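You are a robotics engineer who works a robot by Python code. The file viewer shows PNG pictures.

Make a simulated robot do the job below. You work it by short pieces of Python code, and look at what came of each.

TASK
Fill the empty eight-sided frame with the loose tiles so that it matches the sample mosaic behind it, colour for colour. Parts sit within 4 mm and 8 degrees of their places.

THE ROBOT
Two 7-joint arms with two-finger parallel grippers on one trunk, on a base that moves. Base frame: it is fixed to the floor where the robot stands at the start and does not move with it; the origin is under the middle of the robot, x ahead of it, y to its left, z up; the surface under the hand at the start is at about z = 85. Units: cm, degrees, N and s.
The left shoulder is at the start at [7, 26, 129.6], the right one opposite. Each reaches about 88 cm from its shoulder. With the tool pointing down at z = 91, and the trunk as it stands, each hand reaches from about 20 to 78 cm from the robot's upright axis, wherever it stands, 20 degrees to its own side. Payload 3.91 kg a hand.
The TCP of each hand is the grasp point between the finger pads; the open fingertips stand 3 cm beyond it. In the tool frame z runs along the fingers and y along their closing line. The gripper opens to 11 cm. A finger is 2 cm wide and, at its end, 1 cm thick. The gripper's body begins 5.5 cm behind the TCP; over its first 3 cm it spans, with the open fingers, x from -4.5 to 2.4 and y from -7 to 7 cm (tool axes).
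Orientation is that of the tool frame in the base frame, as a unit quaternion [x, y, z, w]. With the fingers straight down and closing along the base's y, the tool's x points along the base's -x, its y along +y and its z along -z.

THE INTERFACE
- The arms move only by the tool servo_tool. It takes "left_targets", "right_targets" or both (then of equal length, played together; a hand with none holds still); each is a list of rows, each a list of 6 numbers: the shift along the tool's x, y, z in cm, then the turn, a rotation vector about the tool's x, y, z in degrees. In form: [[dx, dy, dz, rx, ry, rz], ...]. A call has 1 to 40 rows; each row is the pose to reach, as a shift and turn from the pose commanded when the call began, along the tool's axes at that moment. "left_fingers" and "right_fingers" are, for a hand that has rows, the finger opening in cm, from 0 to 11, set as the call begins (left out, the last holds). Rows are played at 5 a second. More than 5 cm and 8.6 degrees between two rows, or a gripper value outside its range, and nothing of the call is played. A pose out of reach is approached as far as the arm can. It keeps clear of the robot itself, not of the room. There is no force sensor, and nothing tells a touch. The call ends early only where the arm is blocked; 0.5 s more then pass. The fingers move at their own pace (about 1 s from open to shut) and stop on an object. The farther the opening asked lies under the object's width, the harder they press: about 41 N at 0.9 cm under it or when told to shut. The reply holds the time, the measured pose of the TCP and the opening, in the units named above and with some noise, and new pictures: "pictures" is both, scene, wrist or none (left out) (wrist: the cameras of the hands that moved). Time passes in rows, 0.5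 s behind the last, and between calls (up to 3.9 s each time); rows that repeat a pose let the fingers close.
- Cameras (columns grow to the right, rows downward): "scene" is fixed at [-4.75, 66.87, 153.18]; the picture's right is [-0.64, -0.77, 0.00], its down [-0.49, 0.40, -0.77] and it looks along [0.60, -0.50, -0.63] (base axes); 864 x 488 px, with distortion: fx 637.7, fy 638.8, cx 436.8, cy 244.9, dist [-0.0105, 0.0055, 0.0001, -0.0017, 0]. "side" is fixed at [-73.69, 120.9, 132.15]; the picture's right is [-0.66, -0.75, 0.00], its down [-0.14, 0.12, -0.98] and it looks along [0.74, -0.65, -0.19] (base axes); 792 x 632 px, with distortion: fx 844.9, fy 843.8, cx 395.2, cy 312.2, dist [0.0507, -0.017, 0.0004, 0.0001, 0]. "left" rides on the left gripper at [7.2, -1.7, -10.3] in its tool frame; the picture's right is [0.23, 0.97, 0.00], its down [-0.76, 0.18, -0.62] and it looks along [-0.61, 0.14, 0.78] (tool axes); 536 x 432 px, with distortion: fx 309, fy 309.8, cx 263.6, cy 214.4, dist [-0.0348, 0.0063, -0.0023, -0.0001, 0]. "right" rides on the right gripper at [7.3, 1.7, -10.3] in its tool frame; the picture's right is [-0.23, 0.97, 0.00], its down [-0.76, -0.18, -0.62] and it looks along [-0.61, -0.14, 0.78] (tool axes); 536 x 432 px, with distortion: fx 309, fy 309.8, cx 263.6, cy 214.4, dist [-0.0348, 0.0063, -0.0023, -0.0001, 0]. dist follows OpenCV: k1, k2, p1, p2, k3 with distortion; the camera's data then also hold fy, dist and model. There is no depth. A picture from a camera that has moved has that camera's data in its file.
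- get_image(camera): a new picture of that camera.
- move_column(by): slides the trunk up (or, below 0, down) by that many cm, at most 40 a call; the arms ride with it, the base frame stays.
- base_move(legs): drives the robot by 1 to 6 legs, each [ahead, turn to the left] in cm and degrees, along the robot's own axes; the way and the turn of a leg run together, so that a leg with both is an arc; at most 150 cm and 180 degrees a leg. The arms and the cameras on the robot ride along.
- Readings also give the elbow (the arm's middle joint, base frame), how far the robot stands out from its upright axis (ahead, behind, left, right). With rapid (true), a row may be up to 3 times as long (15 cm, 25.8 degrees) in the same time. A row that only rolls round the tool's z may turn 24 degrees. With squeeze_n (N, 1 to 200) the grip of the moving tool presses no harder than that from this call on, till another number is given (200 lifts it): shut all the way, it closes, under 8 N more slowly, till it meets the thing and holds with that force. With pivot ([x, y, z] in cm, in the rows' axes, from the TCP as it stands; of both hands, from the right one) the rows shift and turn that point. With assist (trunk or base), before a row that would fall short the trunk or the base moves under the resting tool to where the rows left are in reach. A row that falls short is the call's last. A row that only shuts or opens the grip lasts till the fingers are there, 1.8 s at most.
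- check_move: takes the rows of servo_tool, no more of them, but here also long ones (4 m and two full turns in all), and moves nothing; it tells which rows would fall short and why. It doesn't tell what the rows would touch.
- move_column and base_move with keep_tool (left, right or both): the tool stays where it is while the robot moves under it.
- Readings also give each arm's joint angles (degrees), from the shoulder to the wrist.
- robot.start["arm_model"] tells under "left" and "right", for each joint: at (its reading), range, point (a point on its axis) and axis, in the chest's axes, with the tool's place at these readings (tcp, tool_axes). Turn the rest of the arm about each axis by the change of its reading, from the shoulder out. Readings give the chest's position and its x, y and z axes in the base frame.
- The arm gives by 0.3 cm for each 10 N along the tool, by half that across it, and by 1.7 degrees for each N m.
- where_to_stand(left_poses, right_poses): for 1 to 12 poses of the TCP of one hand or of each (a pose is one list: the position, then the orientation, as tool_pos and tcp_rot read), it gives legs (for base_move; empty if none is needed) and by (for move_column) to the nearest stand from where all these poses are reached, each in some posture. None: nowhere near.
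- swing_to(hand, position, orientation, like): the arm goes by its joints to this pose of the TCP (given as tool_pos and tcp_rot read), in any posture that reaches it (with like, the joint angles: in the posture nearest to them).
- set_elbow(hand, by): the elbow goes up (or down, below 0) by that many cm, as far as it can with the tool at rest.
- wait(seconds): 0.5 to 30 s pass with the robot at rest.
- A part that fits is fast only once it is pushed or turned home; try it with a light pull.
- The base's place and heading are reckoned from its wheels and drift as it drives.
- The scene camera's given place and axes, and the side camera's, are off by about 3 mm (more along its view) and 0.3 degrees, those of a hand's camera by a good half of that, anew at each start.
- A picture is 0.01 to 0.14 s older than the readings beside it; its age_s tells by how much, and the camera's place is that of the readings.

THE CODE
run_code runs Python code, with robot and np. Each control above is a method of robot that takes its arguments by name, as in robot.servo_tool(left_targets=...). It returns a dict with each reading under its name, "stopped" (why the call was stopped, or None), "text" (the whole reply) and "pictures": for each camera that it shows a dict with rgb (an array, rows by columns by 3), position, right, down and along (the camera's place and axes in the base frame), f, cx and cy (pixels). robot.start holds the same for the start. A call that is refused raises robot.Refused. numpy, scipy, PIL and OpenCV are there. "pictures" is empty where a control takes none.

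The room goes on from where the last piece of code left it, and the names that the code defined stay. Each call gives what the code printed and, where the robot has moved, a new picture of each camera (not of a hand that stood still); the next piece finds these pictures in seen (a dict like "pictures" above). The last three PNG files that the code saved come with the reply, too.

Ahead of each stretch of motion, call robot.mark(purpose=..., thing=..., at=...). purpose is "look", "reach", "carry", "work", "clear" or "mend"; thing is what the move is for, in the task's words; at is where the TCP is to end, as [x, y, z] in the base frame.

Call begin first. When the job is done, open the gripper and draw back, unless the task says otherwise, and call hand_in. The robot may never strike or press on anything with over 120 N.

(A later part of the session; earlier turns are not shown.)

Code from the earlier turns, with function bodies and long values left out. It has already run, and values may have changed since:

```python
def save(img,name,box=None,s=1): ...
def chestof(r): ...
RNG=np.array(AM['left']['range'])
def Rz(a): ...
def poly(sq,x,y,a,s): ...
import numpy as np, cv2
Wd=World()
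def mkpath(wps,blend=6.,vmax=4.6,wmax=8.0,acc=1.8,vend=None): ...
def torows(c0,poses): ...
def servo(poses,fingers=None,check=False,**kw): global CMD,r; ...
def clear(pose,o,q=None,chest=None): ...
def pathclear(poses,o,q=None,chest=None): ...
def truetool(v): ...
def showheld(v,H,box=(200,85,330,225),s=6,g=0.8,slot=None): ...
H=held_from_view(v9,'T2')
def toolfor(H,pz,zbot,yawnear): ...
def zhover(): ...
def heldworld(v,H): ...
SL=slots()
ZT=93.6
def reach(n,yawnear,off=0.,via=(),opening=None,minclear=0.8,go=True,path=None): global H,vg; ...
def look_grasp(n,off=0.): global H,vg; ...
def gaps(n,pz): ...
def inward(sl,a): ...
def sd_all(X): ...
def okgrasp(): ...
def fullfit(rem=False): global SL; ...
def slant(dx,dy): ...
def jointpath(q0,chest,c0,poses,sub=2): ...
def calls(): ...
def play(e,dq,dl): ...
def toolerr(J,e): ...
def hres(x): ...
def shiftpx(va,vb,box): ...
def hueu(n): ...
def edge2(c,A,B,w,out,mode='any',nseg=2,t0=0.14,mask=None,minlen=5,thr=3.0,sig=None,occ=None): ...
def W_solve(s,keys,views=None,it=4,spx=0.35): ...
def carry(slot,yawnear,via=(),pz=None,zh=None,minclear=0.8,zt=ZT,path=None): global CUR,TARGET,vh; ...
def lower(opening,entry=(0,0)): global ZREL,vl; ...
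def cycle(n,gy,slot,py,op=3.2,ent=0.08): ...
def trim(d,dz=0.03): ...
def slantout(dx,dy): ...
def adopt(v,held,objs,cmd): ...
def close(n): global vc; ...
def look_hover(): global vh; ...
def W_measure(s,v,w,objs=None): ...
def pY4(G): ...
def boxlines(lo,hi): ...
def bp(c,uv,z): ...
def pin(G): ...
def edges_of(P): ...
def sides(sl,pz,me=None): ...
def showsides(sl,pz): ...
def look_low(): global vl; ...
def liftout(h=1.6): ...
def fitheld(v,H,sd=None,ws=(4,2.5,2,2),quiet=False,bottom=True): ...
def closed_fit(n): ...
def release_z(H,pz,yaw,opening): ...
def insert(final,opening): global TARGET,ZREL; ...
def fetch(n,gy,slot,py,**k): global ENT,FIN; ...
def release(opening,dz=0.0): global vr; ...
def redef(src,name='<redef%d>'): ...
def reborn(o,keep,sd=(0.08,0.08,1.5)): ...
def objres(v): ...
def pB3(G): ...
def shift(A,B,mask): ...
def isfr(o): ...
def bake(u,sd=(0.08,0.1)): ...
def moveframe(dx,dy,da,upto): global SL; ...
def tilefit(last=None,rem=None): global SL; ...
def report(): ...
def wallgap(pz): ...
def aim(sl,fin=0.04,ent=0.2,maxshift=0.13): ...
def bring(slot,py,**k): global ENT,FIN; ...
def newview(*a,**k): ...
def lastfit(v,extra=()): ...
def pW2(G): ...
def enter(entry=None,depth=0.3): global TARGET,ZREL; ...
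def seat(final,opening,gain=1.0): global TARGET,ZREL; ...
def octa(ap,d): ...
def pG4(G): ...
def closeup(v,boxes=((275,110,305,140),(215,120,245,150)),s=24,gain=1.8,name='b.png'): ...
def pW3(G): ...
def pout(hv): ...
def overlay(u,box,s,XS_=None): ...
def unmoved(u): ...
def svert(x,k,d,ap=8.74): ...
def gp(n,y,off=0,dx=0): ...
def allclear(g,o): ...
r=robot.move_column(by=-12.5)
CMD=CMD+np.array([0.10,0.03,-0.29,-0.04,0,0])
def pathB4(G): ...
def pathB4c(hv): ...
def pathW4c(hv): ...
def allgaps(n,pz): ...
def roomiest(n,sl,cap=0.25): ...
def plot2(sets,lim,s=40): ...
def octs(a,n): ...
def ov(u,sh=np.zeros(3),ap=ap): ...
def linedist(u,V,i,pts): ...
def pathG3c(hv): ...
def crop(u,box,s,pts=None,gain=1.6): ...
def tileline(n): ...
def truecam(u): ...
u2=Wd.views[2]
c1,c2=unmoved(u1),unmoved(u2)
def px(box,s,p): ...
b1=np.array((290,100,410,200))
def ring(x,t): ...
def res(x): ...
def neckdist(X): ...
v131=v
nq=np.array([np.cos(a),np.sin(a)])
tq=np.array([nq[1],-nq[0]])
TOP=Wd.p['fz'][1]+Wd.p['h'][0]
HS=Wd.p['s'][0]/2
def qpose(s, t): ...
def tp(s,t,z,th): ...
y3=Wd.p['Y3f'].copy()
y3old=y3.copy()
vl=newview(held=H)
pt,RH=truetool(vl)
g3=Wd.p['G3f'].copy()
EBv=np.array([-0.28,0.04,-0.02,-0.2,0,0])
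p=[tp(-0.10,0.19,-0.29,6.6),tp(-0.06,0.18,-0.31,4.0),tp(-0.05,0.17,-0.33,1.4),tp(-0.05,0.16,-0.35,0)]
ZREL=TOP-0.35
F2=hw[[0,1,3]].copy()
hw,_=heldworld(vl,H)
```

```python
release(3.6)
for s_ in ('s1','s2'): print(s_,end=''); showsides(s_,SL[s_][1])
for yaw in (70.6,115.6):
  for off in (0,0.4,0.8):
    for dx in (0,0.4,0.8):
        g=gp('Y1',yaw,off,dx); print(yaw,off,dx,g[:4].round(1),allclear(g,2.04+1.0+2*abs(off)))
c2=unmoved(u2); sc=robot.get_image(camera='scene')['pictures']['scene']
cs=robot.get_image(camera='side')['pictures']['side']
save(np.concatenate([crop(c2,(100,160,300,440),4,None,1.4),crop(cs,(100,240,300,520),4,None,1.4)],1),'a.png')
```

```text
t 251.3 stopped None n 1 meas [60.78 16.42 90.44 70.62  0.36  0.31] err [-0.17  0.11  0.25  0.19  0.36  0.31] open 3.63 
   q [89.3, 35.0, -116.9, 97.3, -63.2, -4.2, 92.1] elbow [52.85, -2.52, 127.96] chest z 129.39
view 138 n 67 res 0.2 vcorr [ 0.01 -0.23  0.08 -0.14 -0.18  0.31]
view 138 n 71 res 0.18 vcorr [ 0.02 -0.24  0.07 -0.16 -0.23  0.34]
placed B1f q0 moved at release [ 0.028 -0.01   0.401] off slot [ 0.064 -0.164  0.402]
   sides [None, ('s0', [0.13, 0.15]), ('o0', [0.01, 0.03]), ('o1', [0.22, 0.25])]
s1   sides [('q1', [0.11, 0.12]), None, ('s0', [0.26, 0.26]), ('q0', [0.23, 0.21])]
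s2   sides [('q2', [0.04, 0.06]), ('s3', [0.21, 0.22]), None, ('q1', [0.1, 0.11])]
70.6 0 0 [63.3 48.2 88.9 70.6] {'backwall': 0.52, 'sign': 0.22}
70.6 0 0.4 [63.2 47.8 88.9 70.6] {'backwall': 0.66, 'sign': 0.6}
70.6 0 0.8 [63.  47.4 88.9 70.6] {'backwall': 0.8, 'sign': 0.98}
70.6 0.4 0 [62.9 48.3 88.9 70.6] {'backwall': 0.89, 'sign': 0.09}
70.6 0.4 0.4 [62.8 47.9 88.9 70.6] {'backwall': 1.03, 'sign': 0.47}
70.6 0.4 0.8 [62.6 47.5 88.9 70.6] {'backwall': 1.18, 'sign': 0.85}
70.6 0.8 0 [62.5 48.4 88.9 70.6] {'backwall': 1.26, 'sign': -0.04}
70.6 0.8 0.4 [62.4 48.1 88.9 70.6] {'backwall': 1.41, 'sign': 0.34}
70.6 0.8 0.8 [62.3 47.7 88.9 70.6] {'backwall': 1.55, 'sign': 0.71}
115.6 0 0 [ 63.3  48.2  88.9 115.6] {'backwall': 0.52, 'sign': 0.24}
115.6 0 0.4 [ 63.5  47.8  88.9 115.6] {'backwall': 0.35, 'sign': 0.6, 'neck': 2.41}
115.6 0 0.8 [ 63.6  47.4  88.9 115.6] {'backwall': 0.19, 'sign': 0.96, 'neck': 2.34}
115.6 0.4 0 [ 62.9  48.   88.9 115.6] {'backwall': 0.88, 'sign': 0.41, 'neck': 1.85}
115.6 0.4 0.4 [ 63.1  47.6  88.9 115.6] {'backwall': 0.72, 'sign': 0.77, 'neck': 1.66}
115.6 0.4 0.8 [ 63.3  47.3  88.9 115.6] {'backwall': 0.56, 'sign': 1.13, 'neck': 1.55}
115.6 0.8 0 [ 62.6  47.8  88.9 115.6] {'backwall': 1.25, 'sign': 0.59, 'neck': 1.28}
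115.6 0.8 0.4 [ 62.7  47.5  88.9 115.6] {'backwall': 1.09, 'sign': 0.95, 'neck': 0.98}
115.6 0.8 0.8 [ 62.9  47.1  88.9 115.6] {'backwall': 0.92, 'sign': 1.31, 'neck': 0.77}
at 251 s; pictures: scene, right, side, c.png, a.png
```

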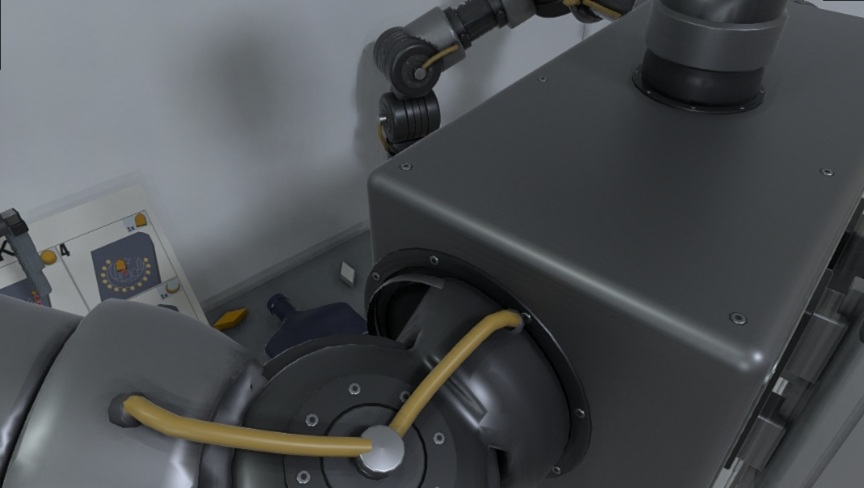

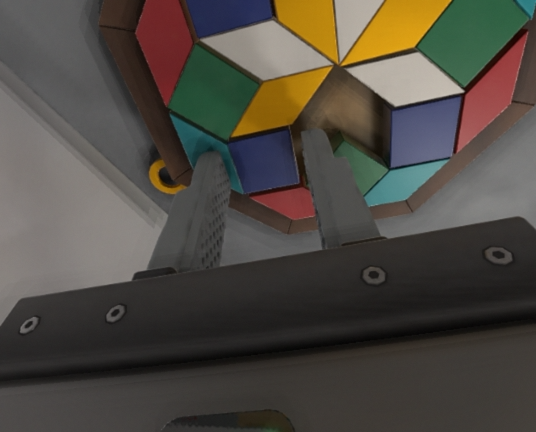

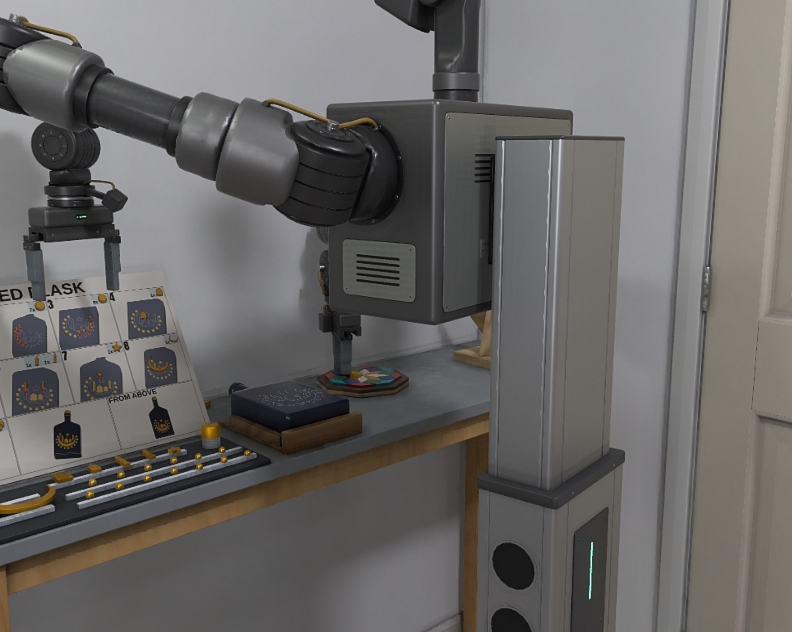

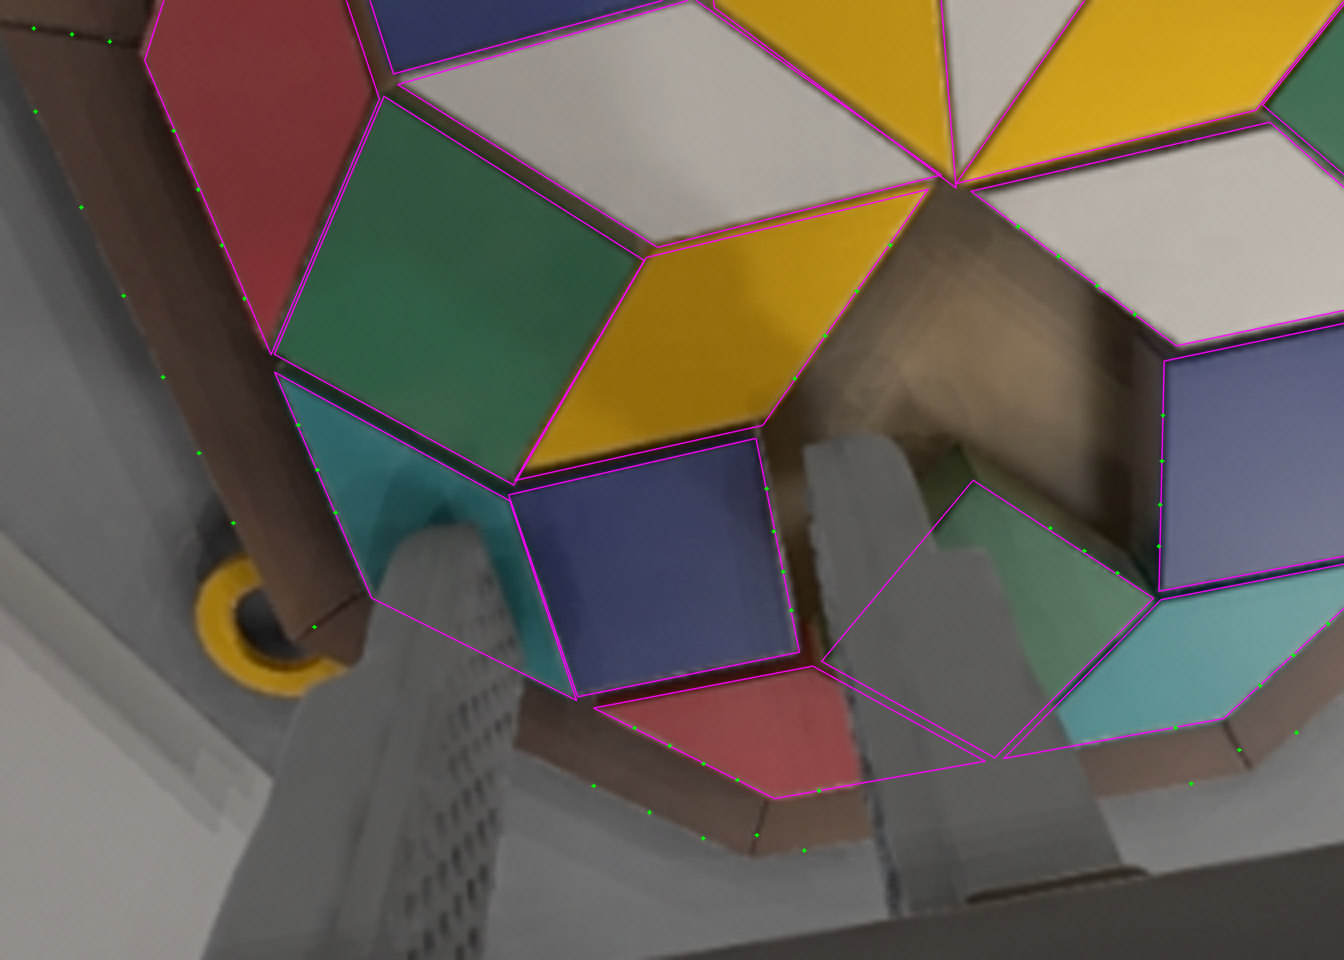

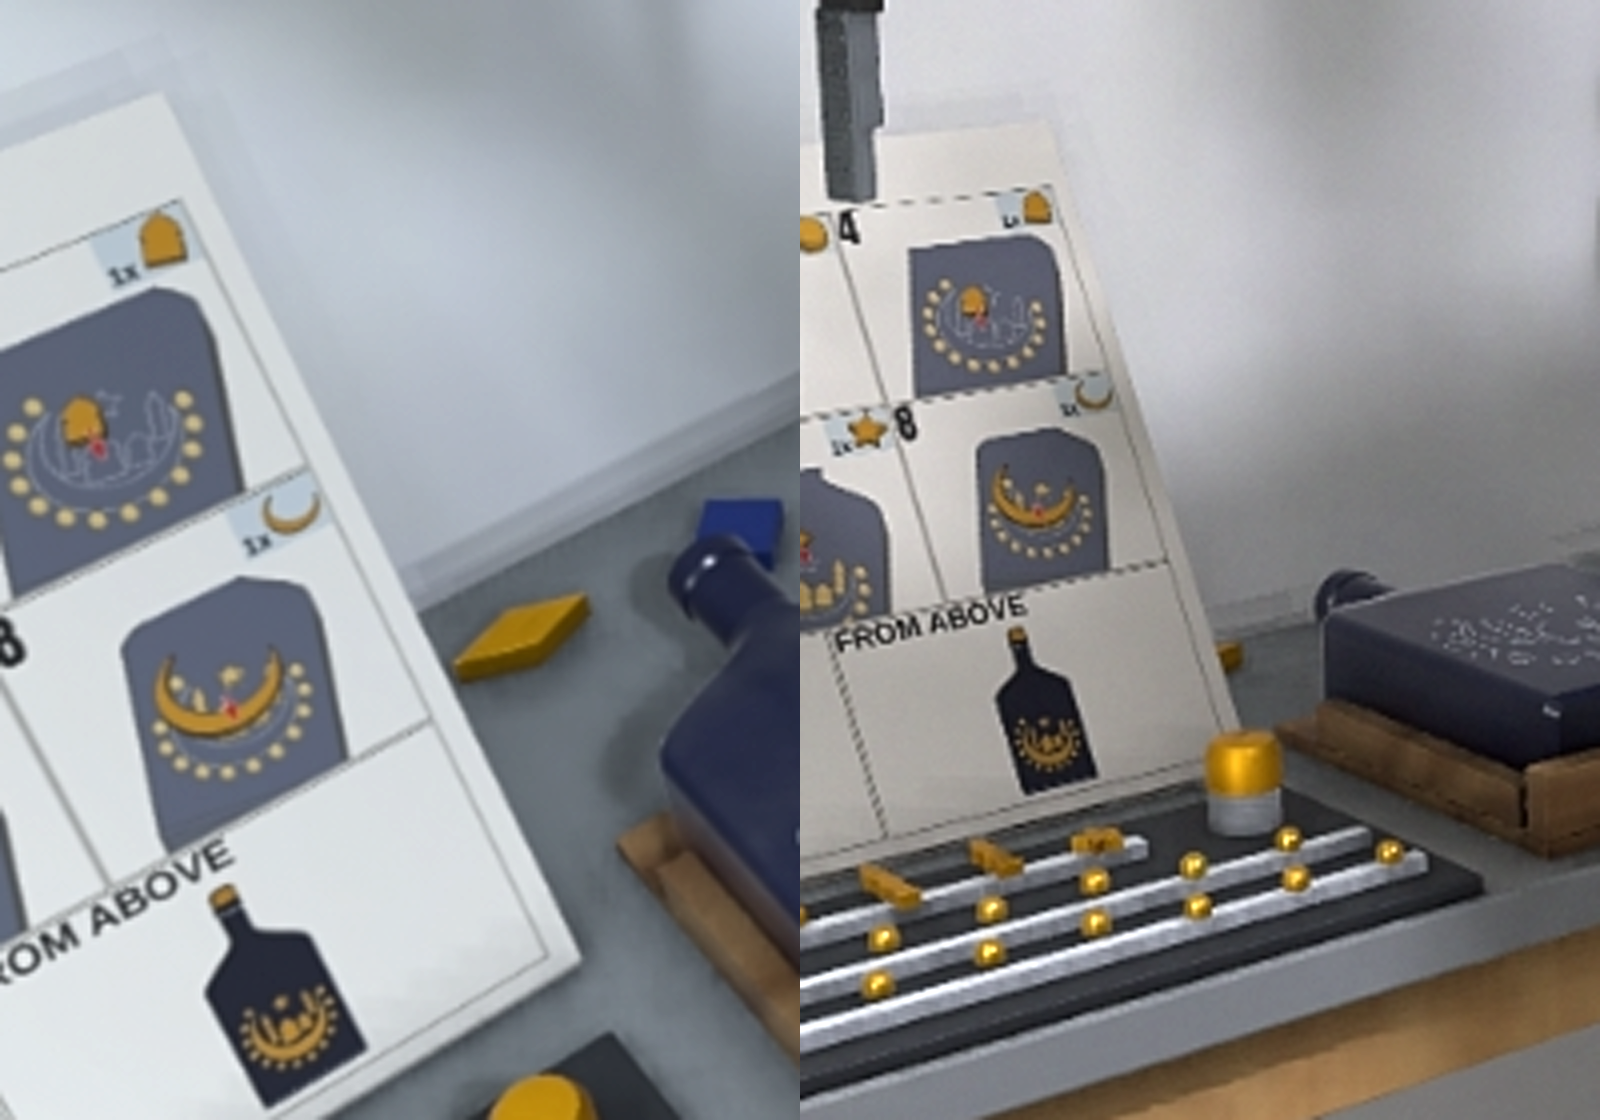

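```python
c131,c132=unmoved(v131),unmoved(vg)
print('131',[bp(c131,np.array(uv)/3-0.33,85.14).round(2) for uv in [(1335,685),(1607,483),(1310,688),(1607,465)]])
print('132',[bp(c132,np.array(uv)/3-0.33,85.14).round(2) for uv in [(1570,648),(1607,622)]])
print('1',[bp(c1,px(b1,8,uv),85.14).round(2) for uv in [(922,640),(958,580)]])
def ray(c,uv):
    X=bp(c,uv,90.)[0]; d=X-c['position']; return c['position'],d/np.linalg.norm(d)
def tri(*rs):
    A=sum(np.eye(3)-np.outer(d,d) for _,d in rs); b=sum((np.eye(3)-np.outer(d,d))@o for o,d in rs); X=np.linalg.solve(A,b); return X,[np.linalg.norm(np.cross(X-o,d)).round(2) for o,d in rs]
print('bottom corner',bp(c2,np.array([580/4+100-.4,963/4+160-.4]),85.3).round(2))
print('top corner',tri(ray(c2,np.array([163/4+100-.4,92/4+160-.4])),ray(cs,np.array([(1045-800)/4+100-.4,120/4+240-.4]))))
save(np.concatenate([crop(c1,(300,0,536,300),3,None,1.3),crop(c131,(300,0,536,300),3,None,1.5)],1),'a.png')
O=2.04+1.0+1.6; G=gp('Y1',115,0.8,0.3)
P=G+[-0.1,-0.8,3.2,0,0,0]
p=mkpath([CMD,np.r_[CMD[:2],ZT+0.3,CMD[3:]],np.r_[P[0]-0.1,P[1]-0.6,ZT+1.0,P[3:]],P,G],blend=[2.6,2.0,0.5],acc=1.7,vend=0.8)
c_,mg,Q=pathclear(p,O)
for pp,qq in zip(p,Q): 
    c=clear(pp,O,qq[:7],chestof(r)); print(pp[:4].round(1),round(c[0],1),c[1],qq[:7].round(0))
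print(robot.check_move(right_targets=torows(CMD,p))['text']); print(RNG)
```

```text
131 [array([[61.07, 53.72, 85.14]]), array([[54.44, 53.3 , 85.14]]), array([[61.51, 53.32, 85.14]]), array([[54.25, 52.87, 85.14]])]
132 [array([[56.96, 53.62, 85.14]]), array([[56.21, 53.54, 85.14]])]
1 [array([[64.92, 53.72, 85.14]]), array([[63.58, 53.71, 85.14]])]
bottom corner [[49.17 53.12 85.3 ]]
top corner (array([ 64.8 ,  53.71, 111.31]), [np.float64(0.39), np.float64(0.39)])
rows 13 clear 0.9 sign @12 margins [77.  7. 21. 43. 18. 95. 79.] ikerr 0.00 qend [  85.  -16. -126.   45.  -61.   20.   53.]
[60.9 16.3 91.  70.4] 3.0 arm_neck [  90.   36. -117.   98.  -64.   -3.   92.]
[61.  17.  93.3 71.4] 3.0 arm_neck [  93.   35. -116.   99.  -66.   -2.   93.]
[61.2 20.7 94.  77. ] 3.0 arm_neck [  93.   30. -115.   98.  -66.   -0.   91.]
[61.4 25.1 94.1 83.7] 3.0 arm_neck [  93.   24. -115.   94.  -66.    1.   87.]
[61.6 29.4 94.2 90.3] 3.0 arm_neck [  93.   17. -115.   89.  -66.    3.   83.]
[61.9 33.8 94.3 96.9] 2.7 backwall [  93.   11. -115.   83.  -66.    6.   77.]
[ 62.1  38.2  94.4 103.6] 2.1 backwall [  93.    4. -116.   76.  -66.    9.   71.]
[ 62.3  42.2  94.5 109.7] 1.5 neck [  93.   -3. -117.   67.  -65.   13.   64.]
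[ 62.5  45.5  94.4 114.6] 1.4 backwall [  92.   -9. -120.   59.  -65.   17.   58.]
[ 62.6  46.7  92.2 115.6] 0.9 neck [  90.  -12. -122.   53.  -63.   19.   55.]
[ 62.7  47.2  90.4 115.6] 1.2 neck [  87.  -14. -124.   49.  -62.   19.   54.]
[ 62.7  47.5  89.3 115.6] 1.0 sign [  86.  -15. -125.   46.  -61.   20.   53.]
[ 62.7  47.6  88.9 115.6] 0.9 sign [  85.  -16. -126.   45.  -61.   20.   53.]
every row is in reach
[[ -66.  170.]
 [ -23.  147.]
 [-147.  147.]
 [   2.  144.]
 [ -84.   84.]
 [-115.  115.]
 [-172.  172.]]
at 251 s; pictures: scene, side, a.png
```

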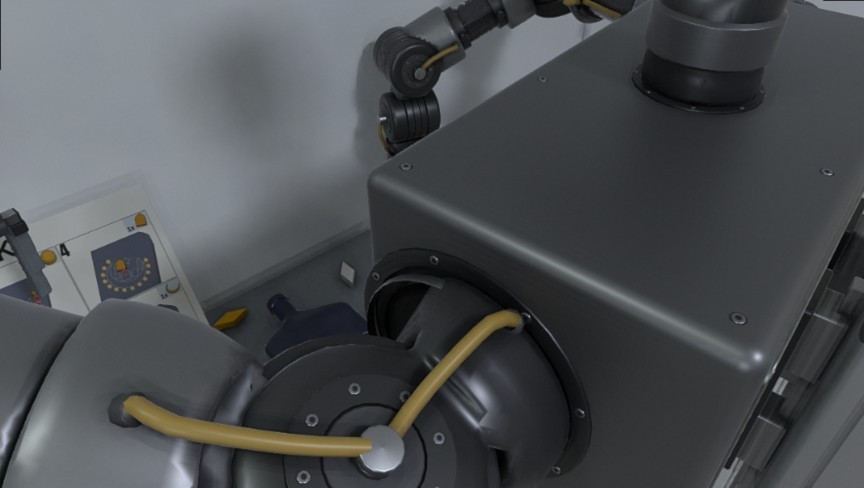

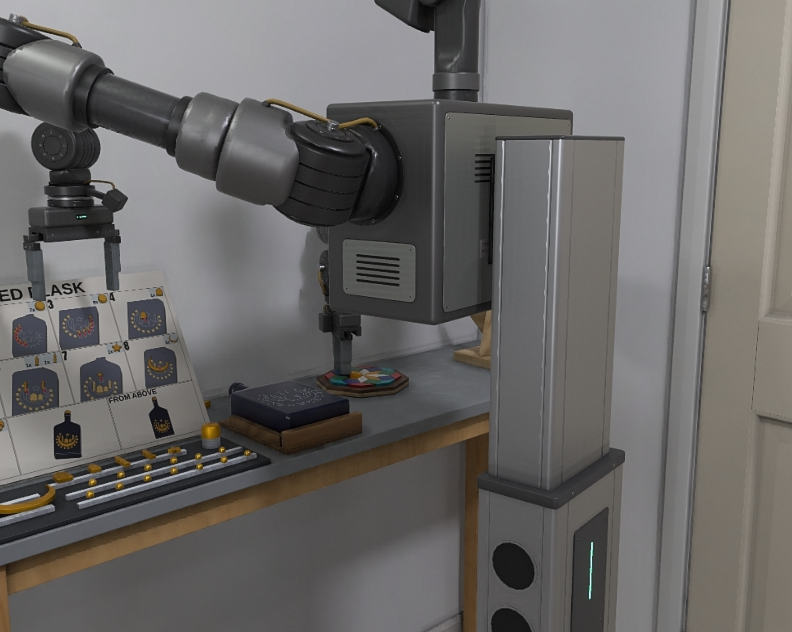

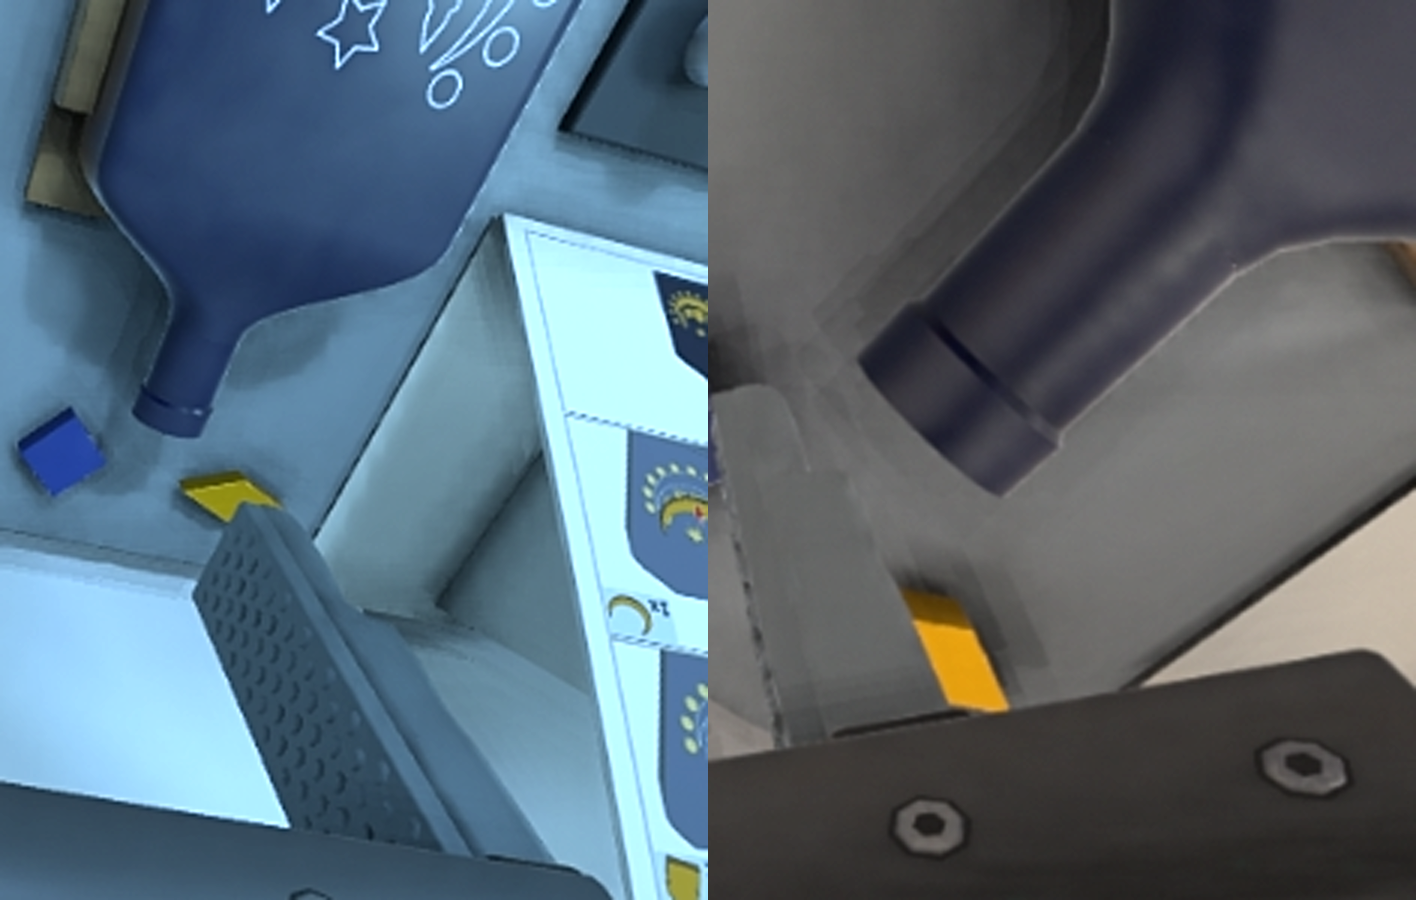

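```python
O=2.04+1.1+1.5; BIAS=np.array([-0.18,0.03,-0.02,0.1,0,0])
def pathY1(G):
    G=G.copy(); G[:2]-=(Rz(G[3])@[0.15,0,0])[:2]; print(G,allclear(G+BIAS,O))
    return mkpath([CMD,np.r_[CMD[:2],ZT+0.3,CMD[3:]],G+[-0.15,-0.5,6.0,0,0,0],G+[0,0,1.0,0,0,0],G],blend=[2.6,2.2,0.4],acc=1.7,vend=0.6)
p=reach('Y1',115,off=0.75,opening=O,path=pathY1,go=False)
print([(pp[:4].round(1).tolist(),allclear(pp+BIAS,O)) for pp in p[-7:]])
ok=reach('Y1',115,off=0.75,opening=O,path=pathY1,minclear=0.65)
Wd.show(vg,'a.png',(0,0,536,290),3)
```

```text
[ 62.86  47.68  88.95 115.52   0.     0.  ] {'backwall': 1.14, 'sign': 0.7, 'neck': 1.19}
rows 14 clear 0.7 sign @12 margins [77.  7. 20. 42. 17. 94. 79.] ikerr 0.00 qend [  85.  -16. -127.   44.  -61.   21.   53.]
[([62.4, 42.1, 94.8, 108.1], {'backwall': 1.78, 'neck': 1.72}), ([62.6, 45.2, 94.9, 112.6], {'backwall': 1.48, 'neck': 1.92}), ([62.7, 47.2, 93.6, 115.4], {'backwall': 1.27, 'sign': 1.16, 'neck': 1.87}), ([62.8, 47.5, 91.6, 115.5], {'backwall': 1.2, 'sign': 0.86, 'neck': 1.48}), ([62.9, 47.7, 90.2, 115.5], {'backwall': 1.15, 'sign': 0.72, 'neck': 1.6}), ([62.9, 47.7, 89.3, 115.5], {'backwall': 1.14, 'sign': 0.7, 'neck': 1.26}), ([62.9, 47.7, 88.9, 115.5], {'backwall': 1.14, 'sign': 0.7, 'neck': 1.19})]
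[ 62.86  47.68  88.95 115.52   0.     0.  ] {'backwall': 1.14, 'sign': 0.7, 'neck': 1.19}
rows 14 clear 0.7 sign @12 margins [77.  7. 20. 42. 17. 94. 79.] ikerr 0.00 qend [  85.  -16. -127.   44.  -61.   21.   53.]
t 254.6 stopped None n 14 meas [ 62.79  47.71  88.95 115.32  -0.04  -0.16] err [-0.07  0.03  0.   -0.2  -0.04 -0.16] open 4.63 
   q [84.6, -16.7, -126.0, 42.6, -61.5, 20.9, 52.1] elbow [48.83, 29.6, 124.7] chest z 129.71
view 139 n 16 res 0.16 vcorr [ 0.01  0.02 -0.   -0.02  0.01 -0.  ]
true-cmd [-0.09  0.05  0.02]
tile in hand before closing [ 0.072 -0.723 -2.7  ] angle -23.27 tilt [-0.16  0.07]
depth 0.30 OK
at 255 s; pictures: scene, right, side, a.png
```

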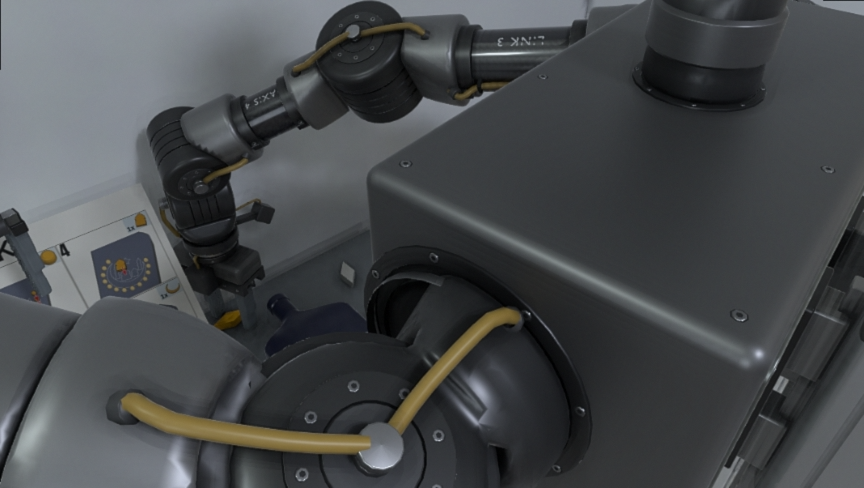

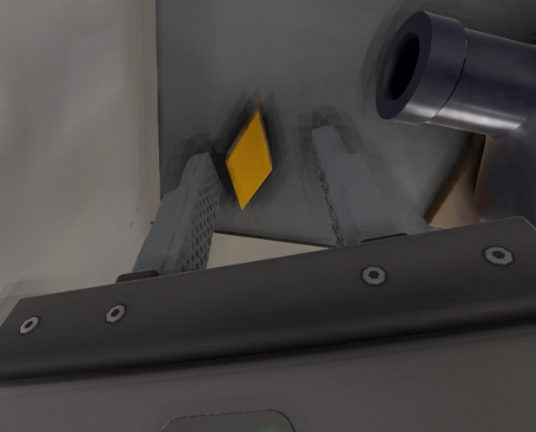

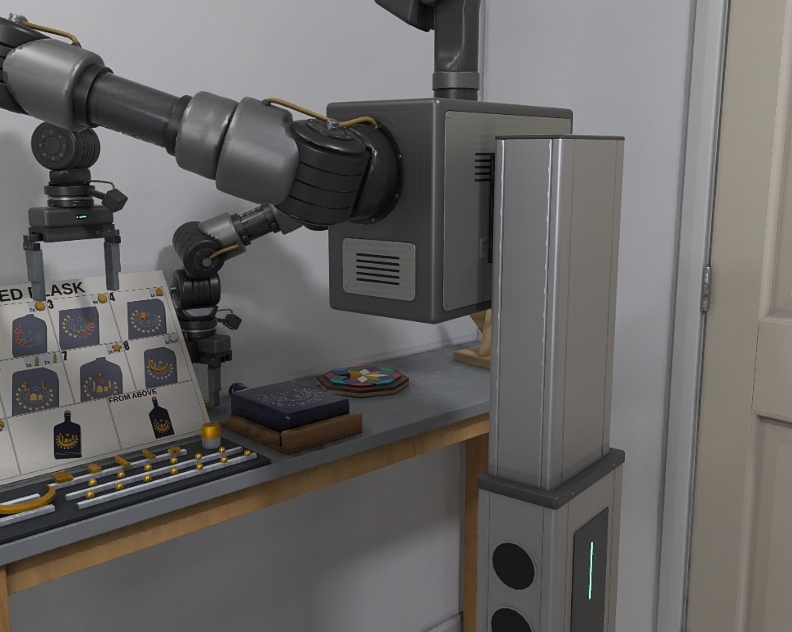

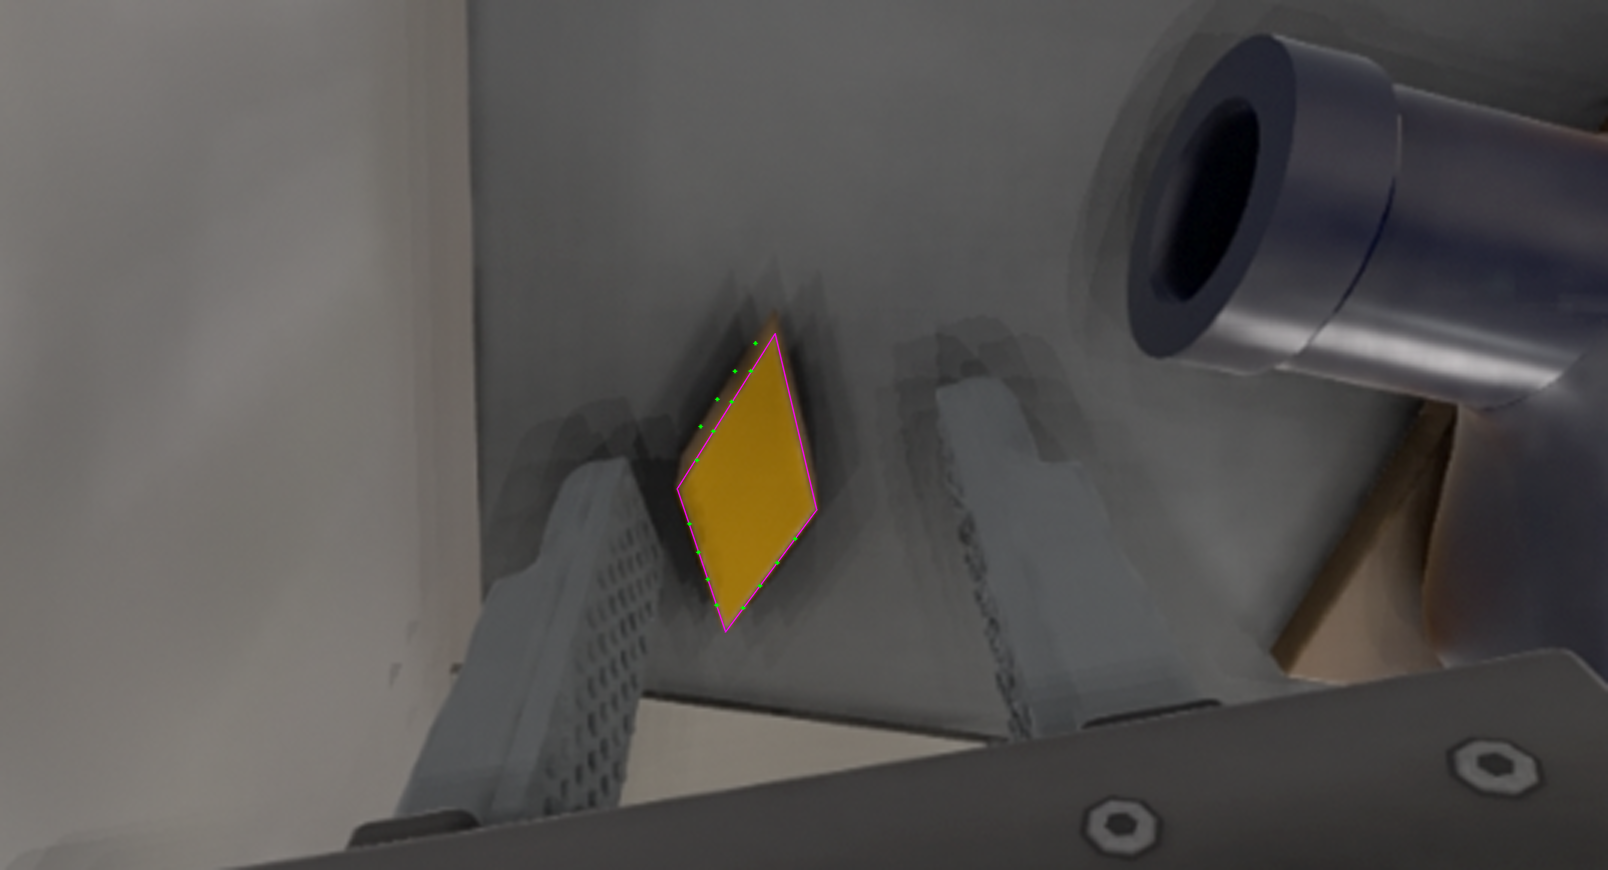

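```python
close('Y1')
E2=roomiest('Y1','s2'); showsides('s2',E2); print([(np.round(n,2),s) for n,s,g in sides('s2',E2)])
ENT,FIN=aim('s2'); print(ENT,FIN); showsides('s2',FIN); print({k:round(float(g),2) for k,g in allgaps('Y1',FIN).items() if g<0.35})
HBIAS=np.array([-0.22,0.03,0.02,0,0,0])
hv=toolfor(H,E2,zhover(),115)-HBIAS; print(hv)
def pathY1c(hv): return mkpath([CMD,CMD+[-0.1,-0.4,6.2,0,0,0],[61.8,38,95.2,115.4,0,0],np.r_[hv[:2],ZT+0.5,hv[3:]],hv],blend=[2.0,5,1.5],acc=1.7,vend=0.4)
p=pathY1c(hv); c_,mg,Q=pathclear(p,2.04)
for pp,qq in zip(p,Q): 
    c=clear(pp,2.04,qq[:7],chestof(r)); T_=np.c_[poly(False,pp[0],pp[1],pp[3]-22.5,2.9),np.full(4,pp[2]-3.85)]; print(pp[:4].round(1),round(c[0],1),c[1],qq[:7].round(0),'tile-neck %.1f'%neckdist(T_).min())
print(robot.check_move(right_targets=torows(CMD,p))['text'])
save(showheld(vc,H,s=5),'b.png')
```

```text
t 255.7 stopped None n 1 meas [ 62.83  47.76  88.92 115.32  -0.1   -0.06] err [-0.03  0.08 -0.03 -0.2  -0.1  -0.06] open 1.98 
   q [84.5, -16.9, -126.2, 42.2, -61.4, 21.1, 52.0] elbow [49.16, 30.08, 124.58] chest z 129.71
settle while closing [0. 0. 0.] n 0 [] read dz -0.03
size says 0.20
mu [  0.072   0.012  -2.607 -22.5     0.      0.073]
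held [  0.033   0.012  -2.608 -22.226  -0.004   0.061] n 21 rms 0.39
roomiest s2 [56.07 17.21 92.8 ] off [ 0.05 -0.17  0.04] {'o2': 0.34, 's0': 0.15, 's4': 0.17, 's6': 0.14, 'q2': 0.14, 'q1': 0.13, 's5': 0.19, 's3': 0.18, 's7': 0.2}
   sides [('q2', [0.14, 0.16]), ('s3', [0.18, 0.2]), None, ('q1', [0.13, 0.14])]
[(array([-0.94,  0.34]), 'q2'), (array([-0.9 , -0.43]), 's3'), (array([ 0.94, -0.34]), None), (array([0.9 , 0.43]), 'q1')]
[56.09 17.11 92.57] [55.99 17.32 92.57]
   sides [('q2', [0.04, 0.05]), ('s3', [0.16, 0.16]), None, ('q1', [0.16, 0.16])]
{'o2': 0.24, 's0': 0.29, 's4': 0.16, 's6': 0.1, 'q2': 0.04, 'q1': 0.16, 's5': 0.15, 's3': 0.16, 's7': 0.27}
[ 56.32  17.15  91.19 115.03   0.     0.  ]
rows 16 clear 0.8 sign @0 margins [ 74.   7.  22.  34.  18.  95. 109.] ikerr 0.00 qend [  92.   35. -121.  108.  -61.   -7.   57.]
[ 62.8  47.6  89.8 115.5] 0.8 sign [  86.  -16. -125.   44.  -62.   20.   52.] tile-neck 4.1
[ 62.8  47.5  92.2 115.5] 0.9 sign [  89.  -14. -123.   49.  -64.   20.   54.] tile-neck 3.6
[ 62.6  45.5  95.1 115.5] 1.3 backwall [  92.   -9. -119.   58.  -66.   17.   56.] tile-neck 3.4
[ 62.1  41.1  95.2 115.4] 1.9 backwall [  93.   -1. -116.   71.  -66.   12.   59.] tile-neck 2.2
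[ 61.4  36.9  95.1 115.4] 2.7 backwall [  94.    6. -116.   80.  -66.    8.   61.] tile-neck 3.0
[ 60.5  33.1  94.9 115.3] 3.0 arm_neck [  94.   12. -116.   88.  -65.    5.   62.] tile-neck 5.6
[ 59.6  29.7  94.8 115.3] 3.0 arm_neck [  94.   17. -116.   94.  -65.    2.   63.] tile-neck 8.7
[ 58.8  26.6  94.6 115.2] 3.0 arm_neck [  95.   22. -117.   99.  -65.    0.   63.] tile-neck 11.7
[ 58.1  23.9  94.5 115.1] 3.0 arm_neck [  95.   26. -118.  103.  -64.   -1.   62.] tile-neck 14.4
[ 57.5  21.5  94.3 115.1] 3.0 arm_neck [  95.   29. -118.  106.  -64.   -3.   61.] tile-neck 16.7
[ 56.9  19.5  94.2 115.1] 3.0 arm_neck [  95.   32. -119.  109.  -64.   -4.   60.] tile-neck 18.7
[ 56.5  17.9  94.  115. ] 3.0 arm_neck [  96.   35. -120.  110.  -63.   -5.   59.] tile-neck 20.3
[ 56.3  17.2  93.  115. ] 3.0 arm_neck [  94.   36. -120.  110.  -63.   -6.   58.] tile-neck 20.9
[ 56.3  17.2  92.  115. ] 3.0 arm_neck [  93.   35. -121.  109.  -62.   -7.   58.] tile-neck 21.0
[ 56.3  17.2  91.4 115. ] 3.0 arm_neck [  93.   35. -121.  109.  -61.   -7.   57.] tile-neck 21.0
[ 56.3  17.2  91.2 115. ] 3.0 arm_neck [  92.   35. -121.  108.  -61.   -7.   57.] tile-neck 21.0
every row is in reach
at 256 s; pictures: scene, right, side, b.png
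```

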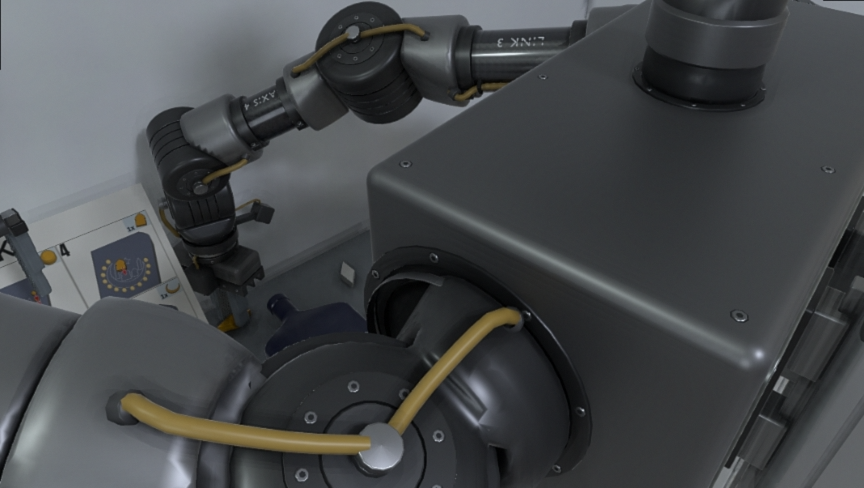

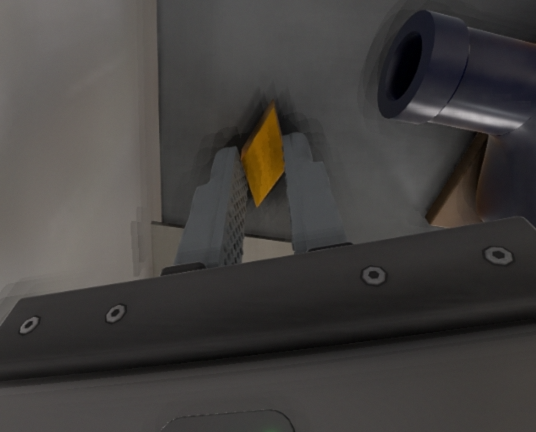

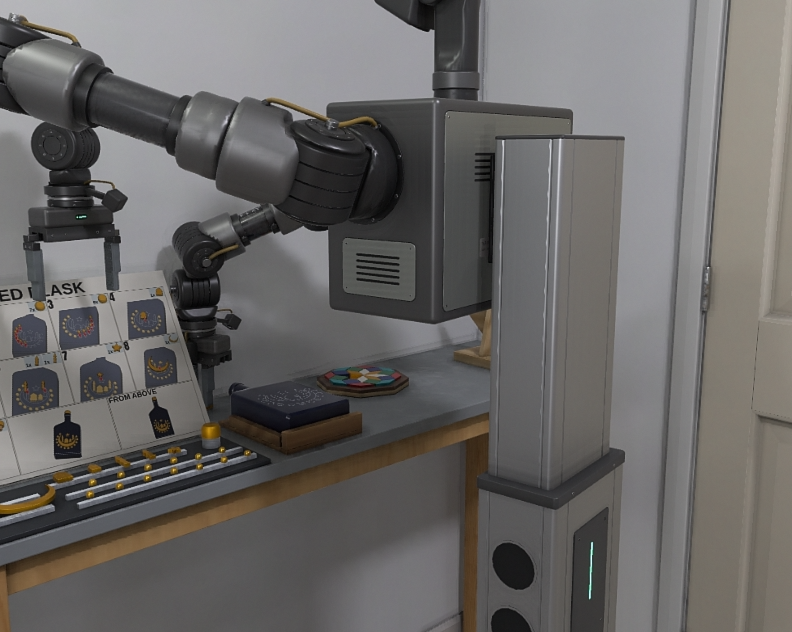

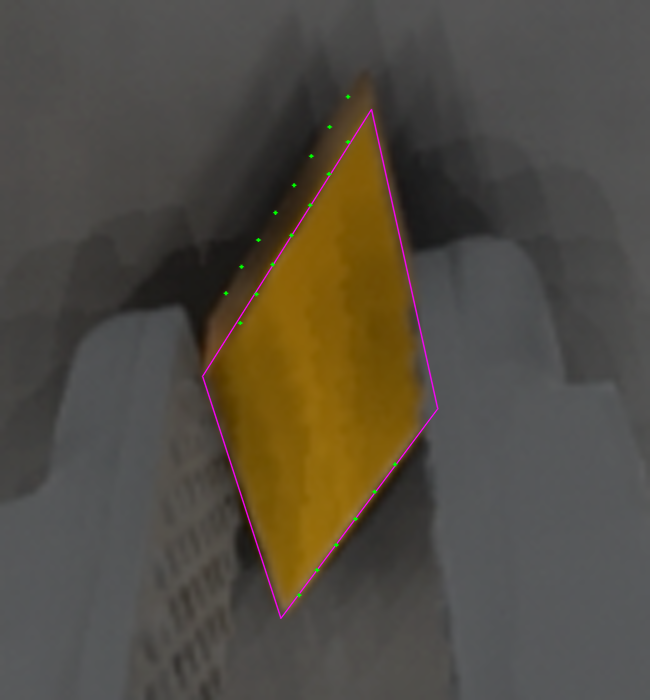

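```python
H['mu'][2]=-2.66; H['x']=H['mu'].copy(); H['sz']=0.015; fitheld(vc,H); H['x0']=H['x'].copy()
ENT=E2.copy(); carry('s2',115,pz=ENT,path=pathY1c,minclear=0.7)
hw,_=heldworld(vh,H); print({k:round(float(g),2) for k,g in allgaps('Y1',hw[[0,1,3]]).items() if g<0.35}); E2=roomiest('Y1','s2')
```

```text
held [  0.055   0.012  -2.659 -22.097  -0.009   0.058] n 21 rms 0.36
rows 16 clear 0.8 sign @0 margins [ 74.   7.  22.  34.  18.  95. 109.] ikerr 0.00 qend [  92.   35. -121.  108.  -61.   -7.   57.]
t 259.4 stopped None n 16 meas [ 56.26  17.2   91.41 114.91   0.13   0.22] err [-0.07  0.07  0.16  0.01  0.13  0.22] open 1.98 
   q [92.9, 35.0, -121.8, 109.0, -60.5, -7.4, 57.7] elbow [52.94, -3.0, 129.68] chest z 129.75
view 141 n 66 res 0.13 vcorr [ 0.1  -0.05 -0.   -0.01 -0.01  0.29]
view 141 n 66 res 0.13 vcorr [ 0.1  -0.05 -0.   -0.   -0.03  0.28]
held [  0.052   0.012  -2.66  -22.213  -0.045   0.102] n 21 rms 0.59
in-hand change [-0.003 -0.    -0.001 -0.116]
true-cmd [-0.16  0.    0.13]
tile [56.144 17.177 87.594 92.523] tilt [-0.17  0.11] -> d [-0.072  0.033 -1.591  0.281]
{'s0': 0.1, 's4': 0.21, 's6': 0.18, 'q2': 0.24, 'q1': 0.07, 's5': 0.23, 's3': 0.24, 's7': 0.19}
roomiest s2 [56.07 17.21 92.8 ] off [ 0.05 -0.17  0.04] {'o2': 0.34, 's0': 0.15, 's4': 0.17, 's6': 0.14, 'q2': 0.14, 'q1': 0.13, 's5': 0.19, 's3': 0.18, 's7': 0.2}
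at 259 s; pictures: scene, right, side, a.png, b.png
```

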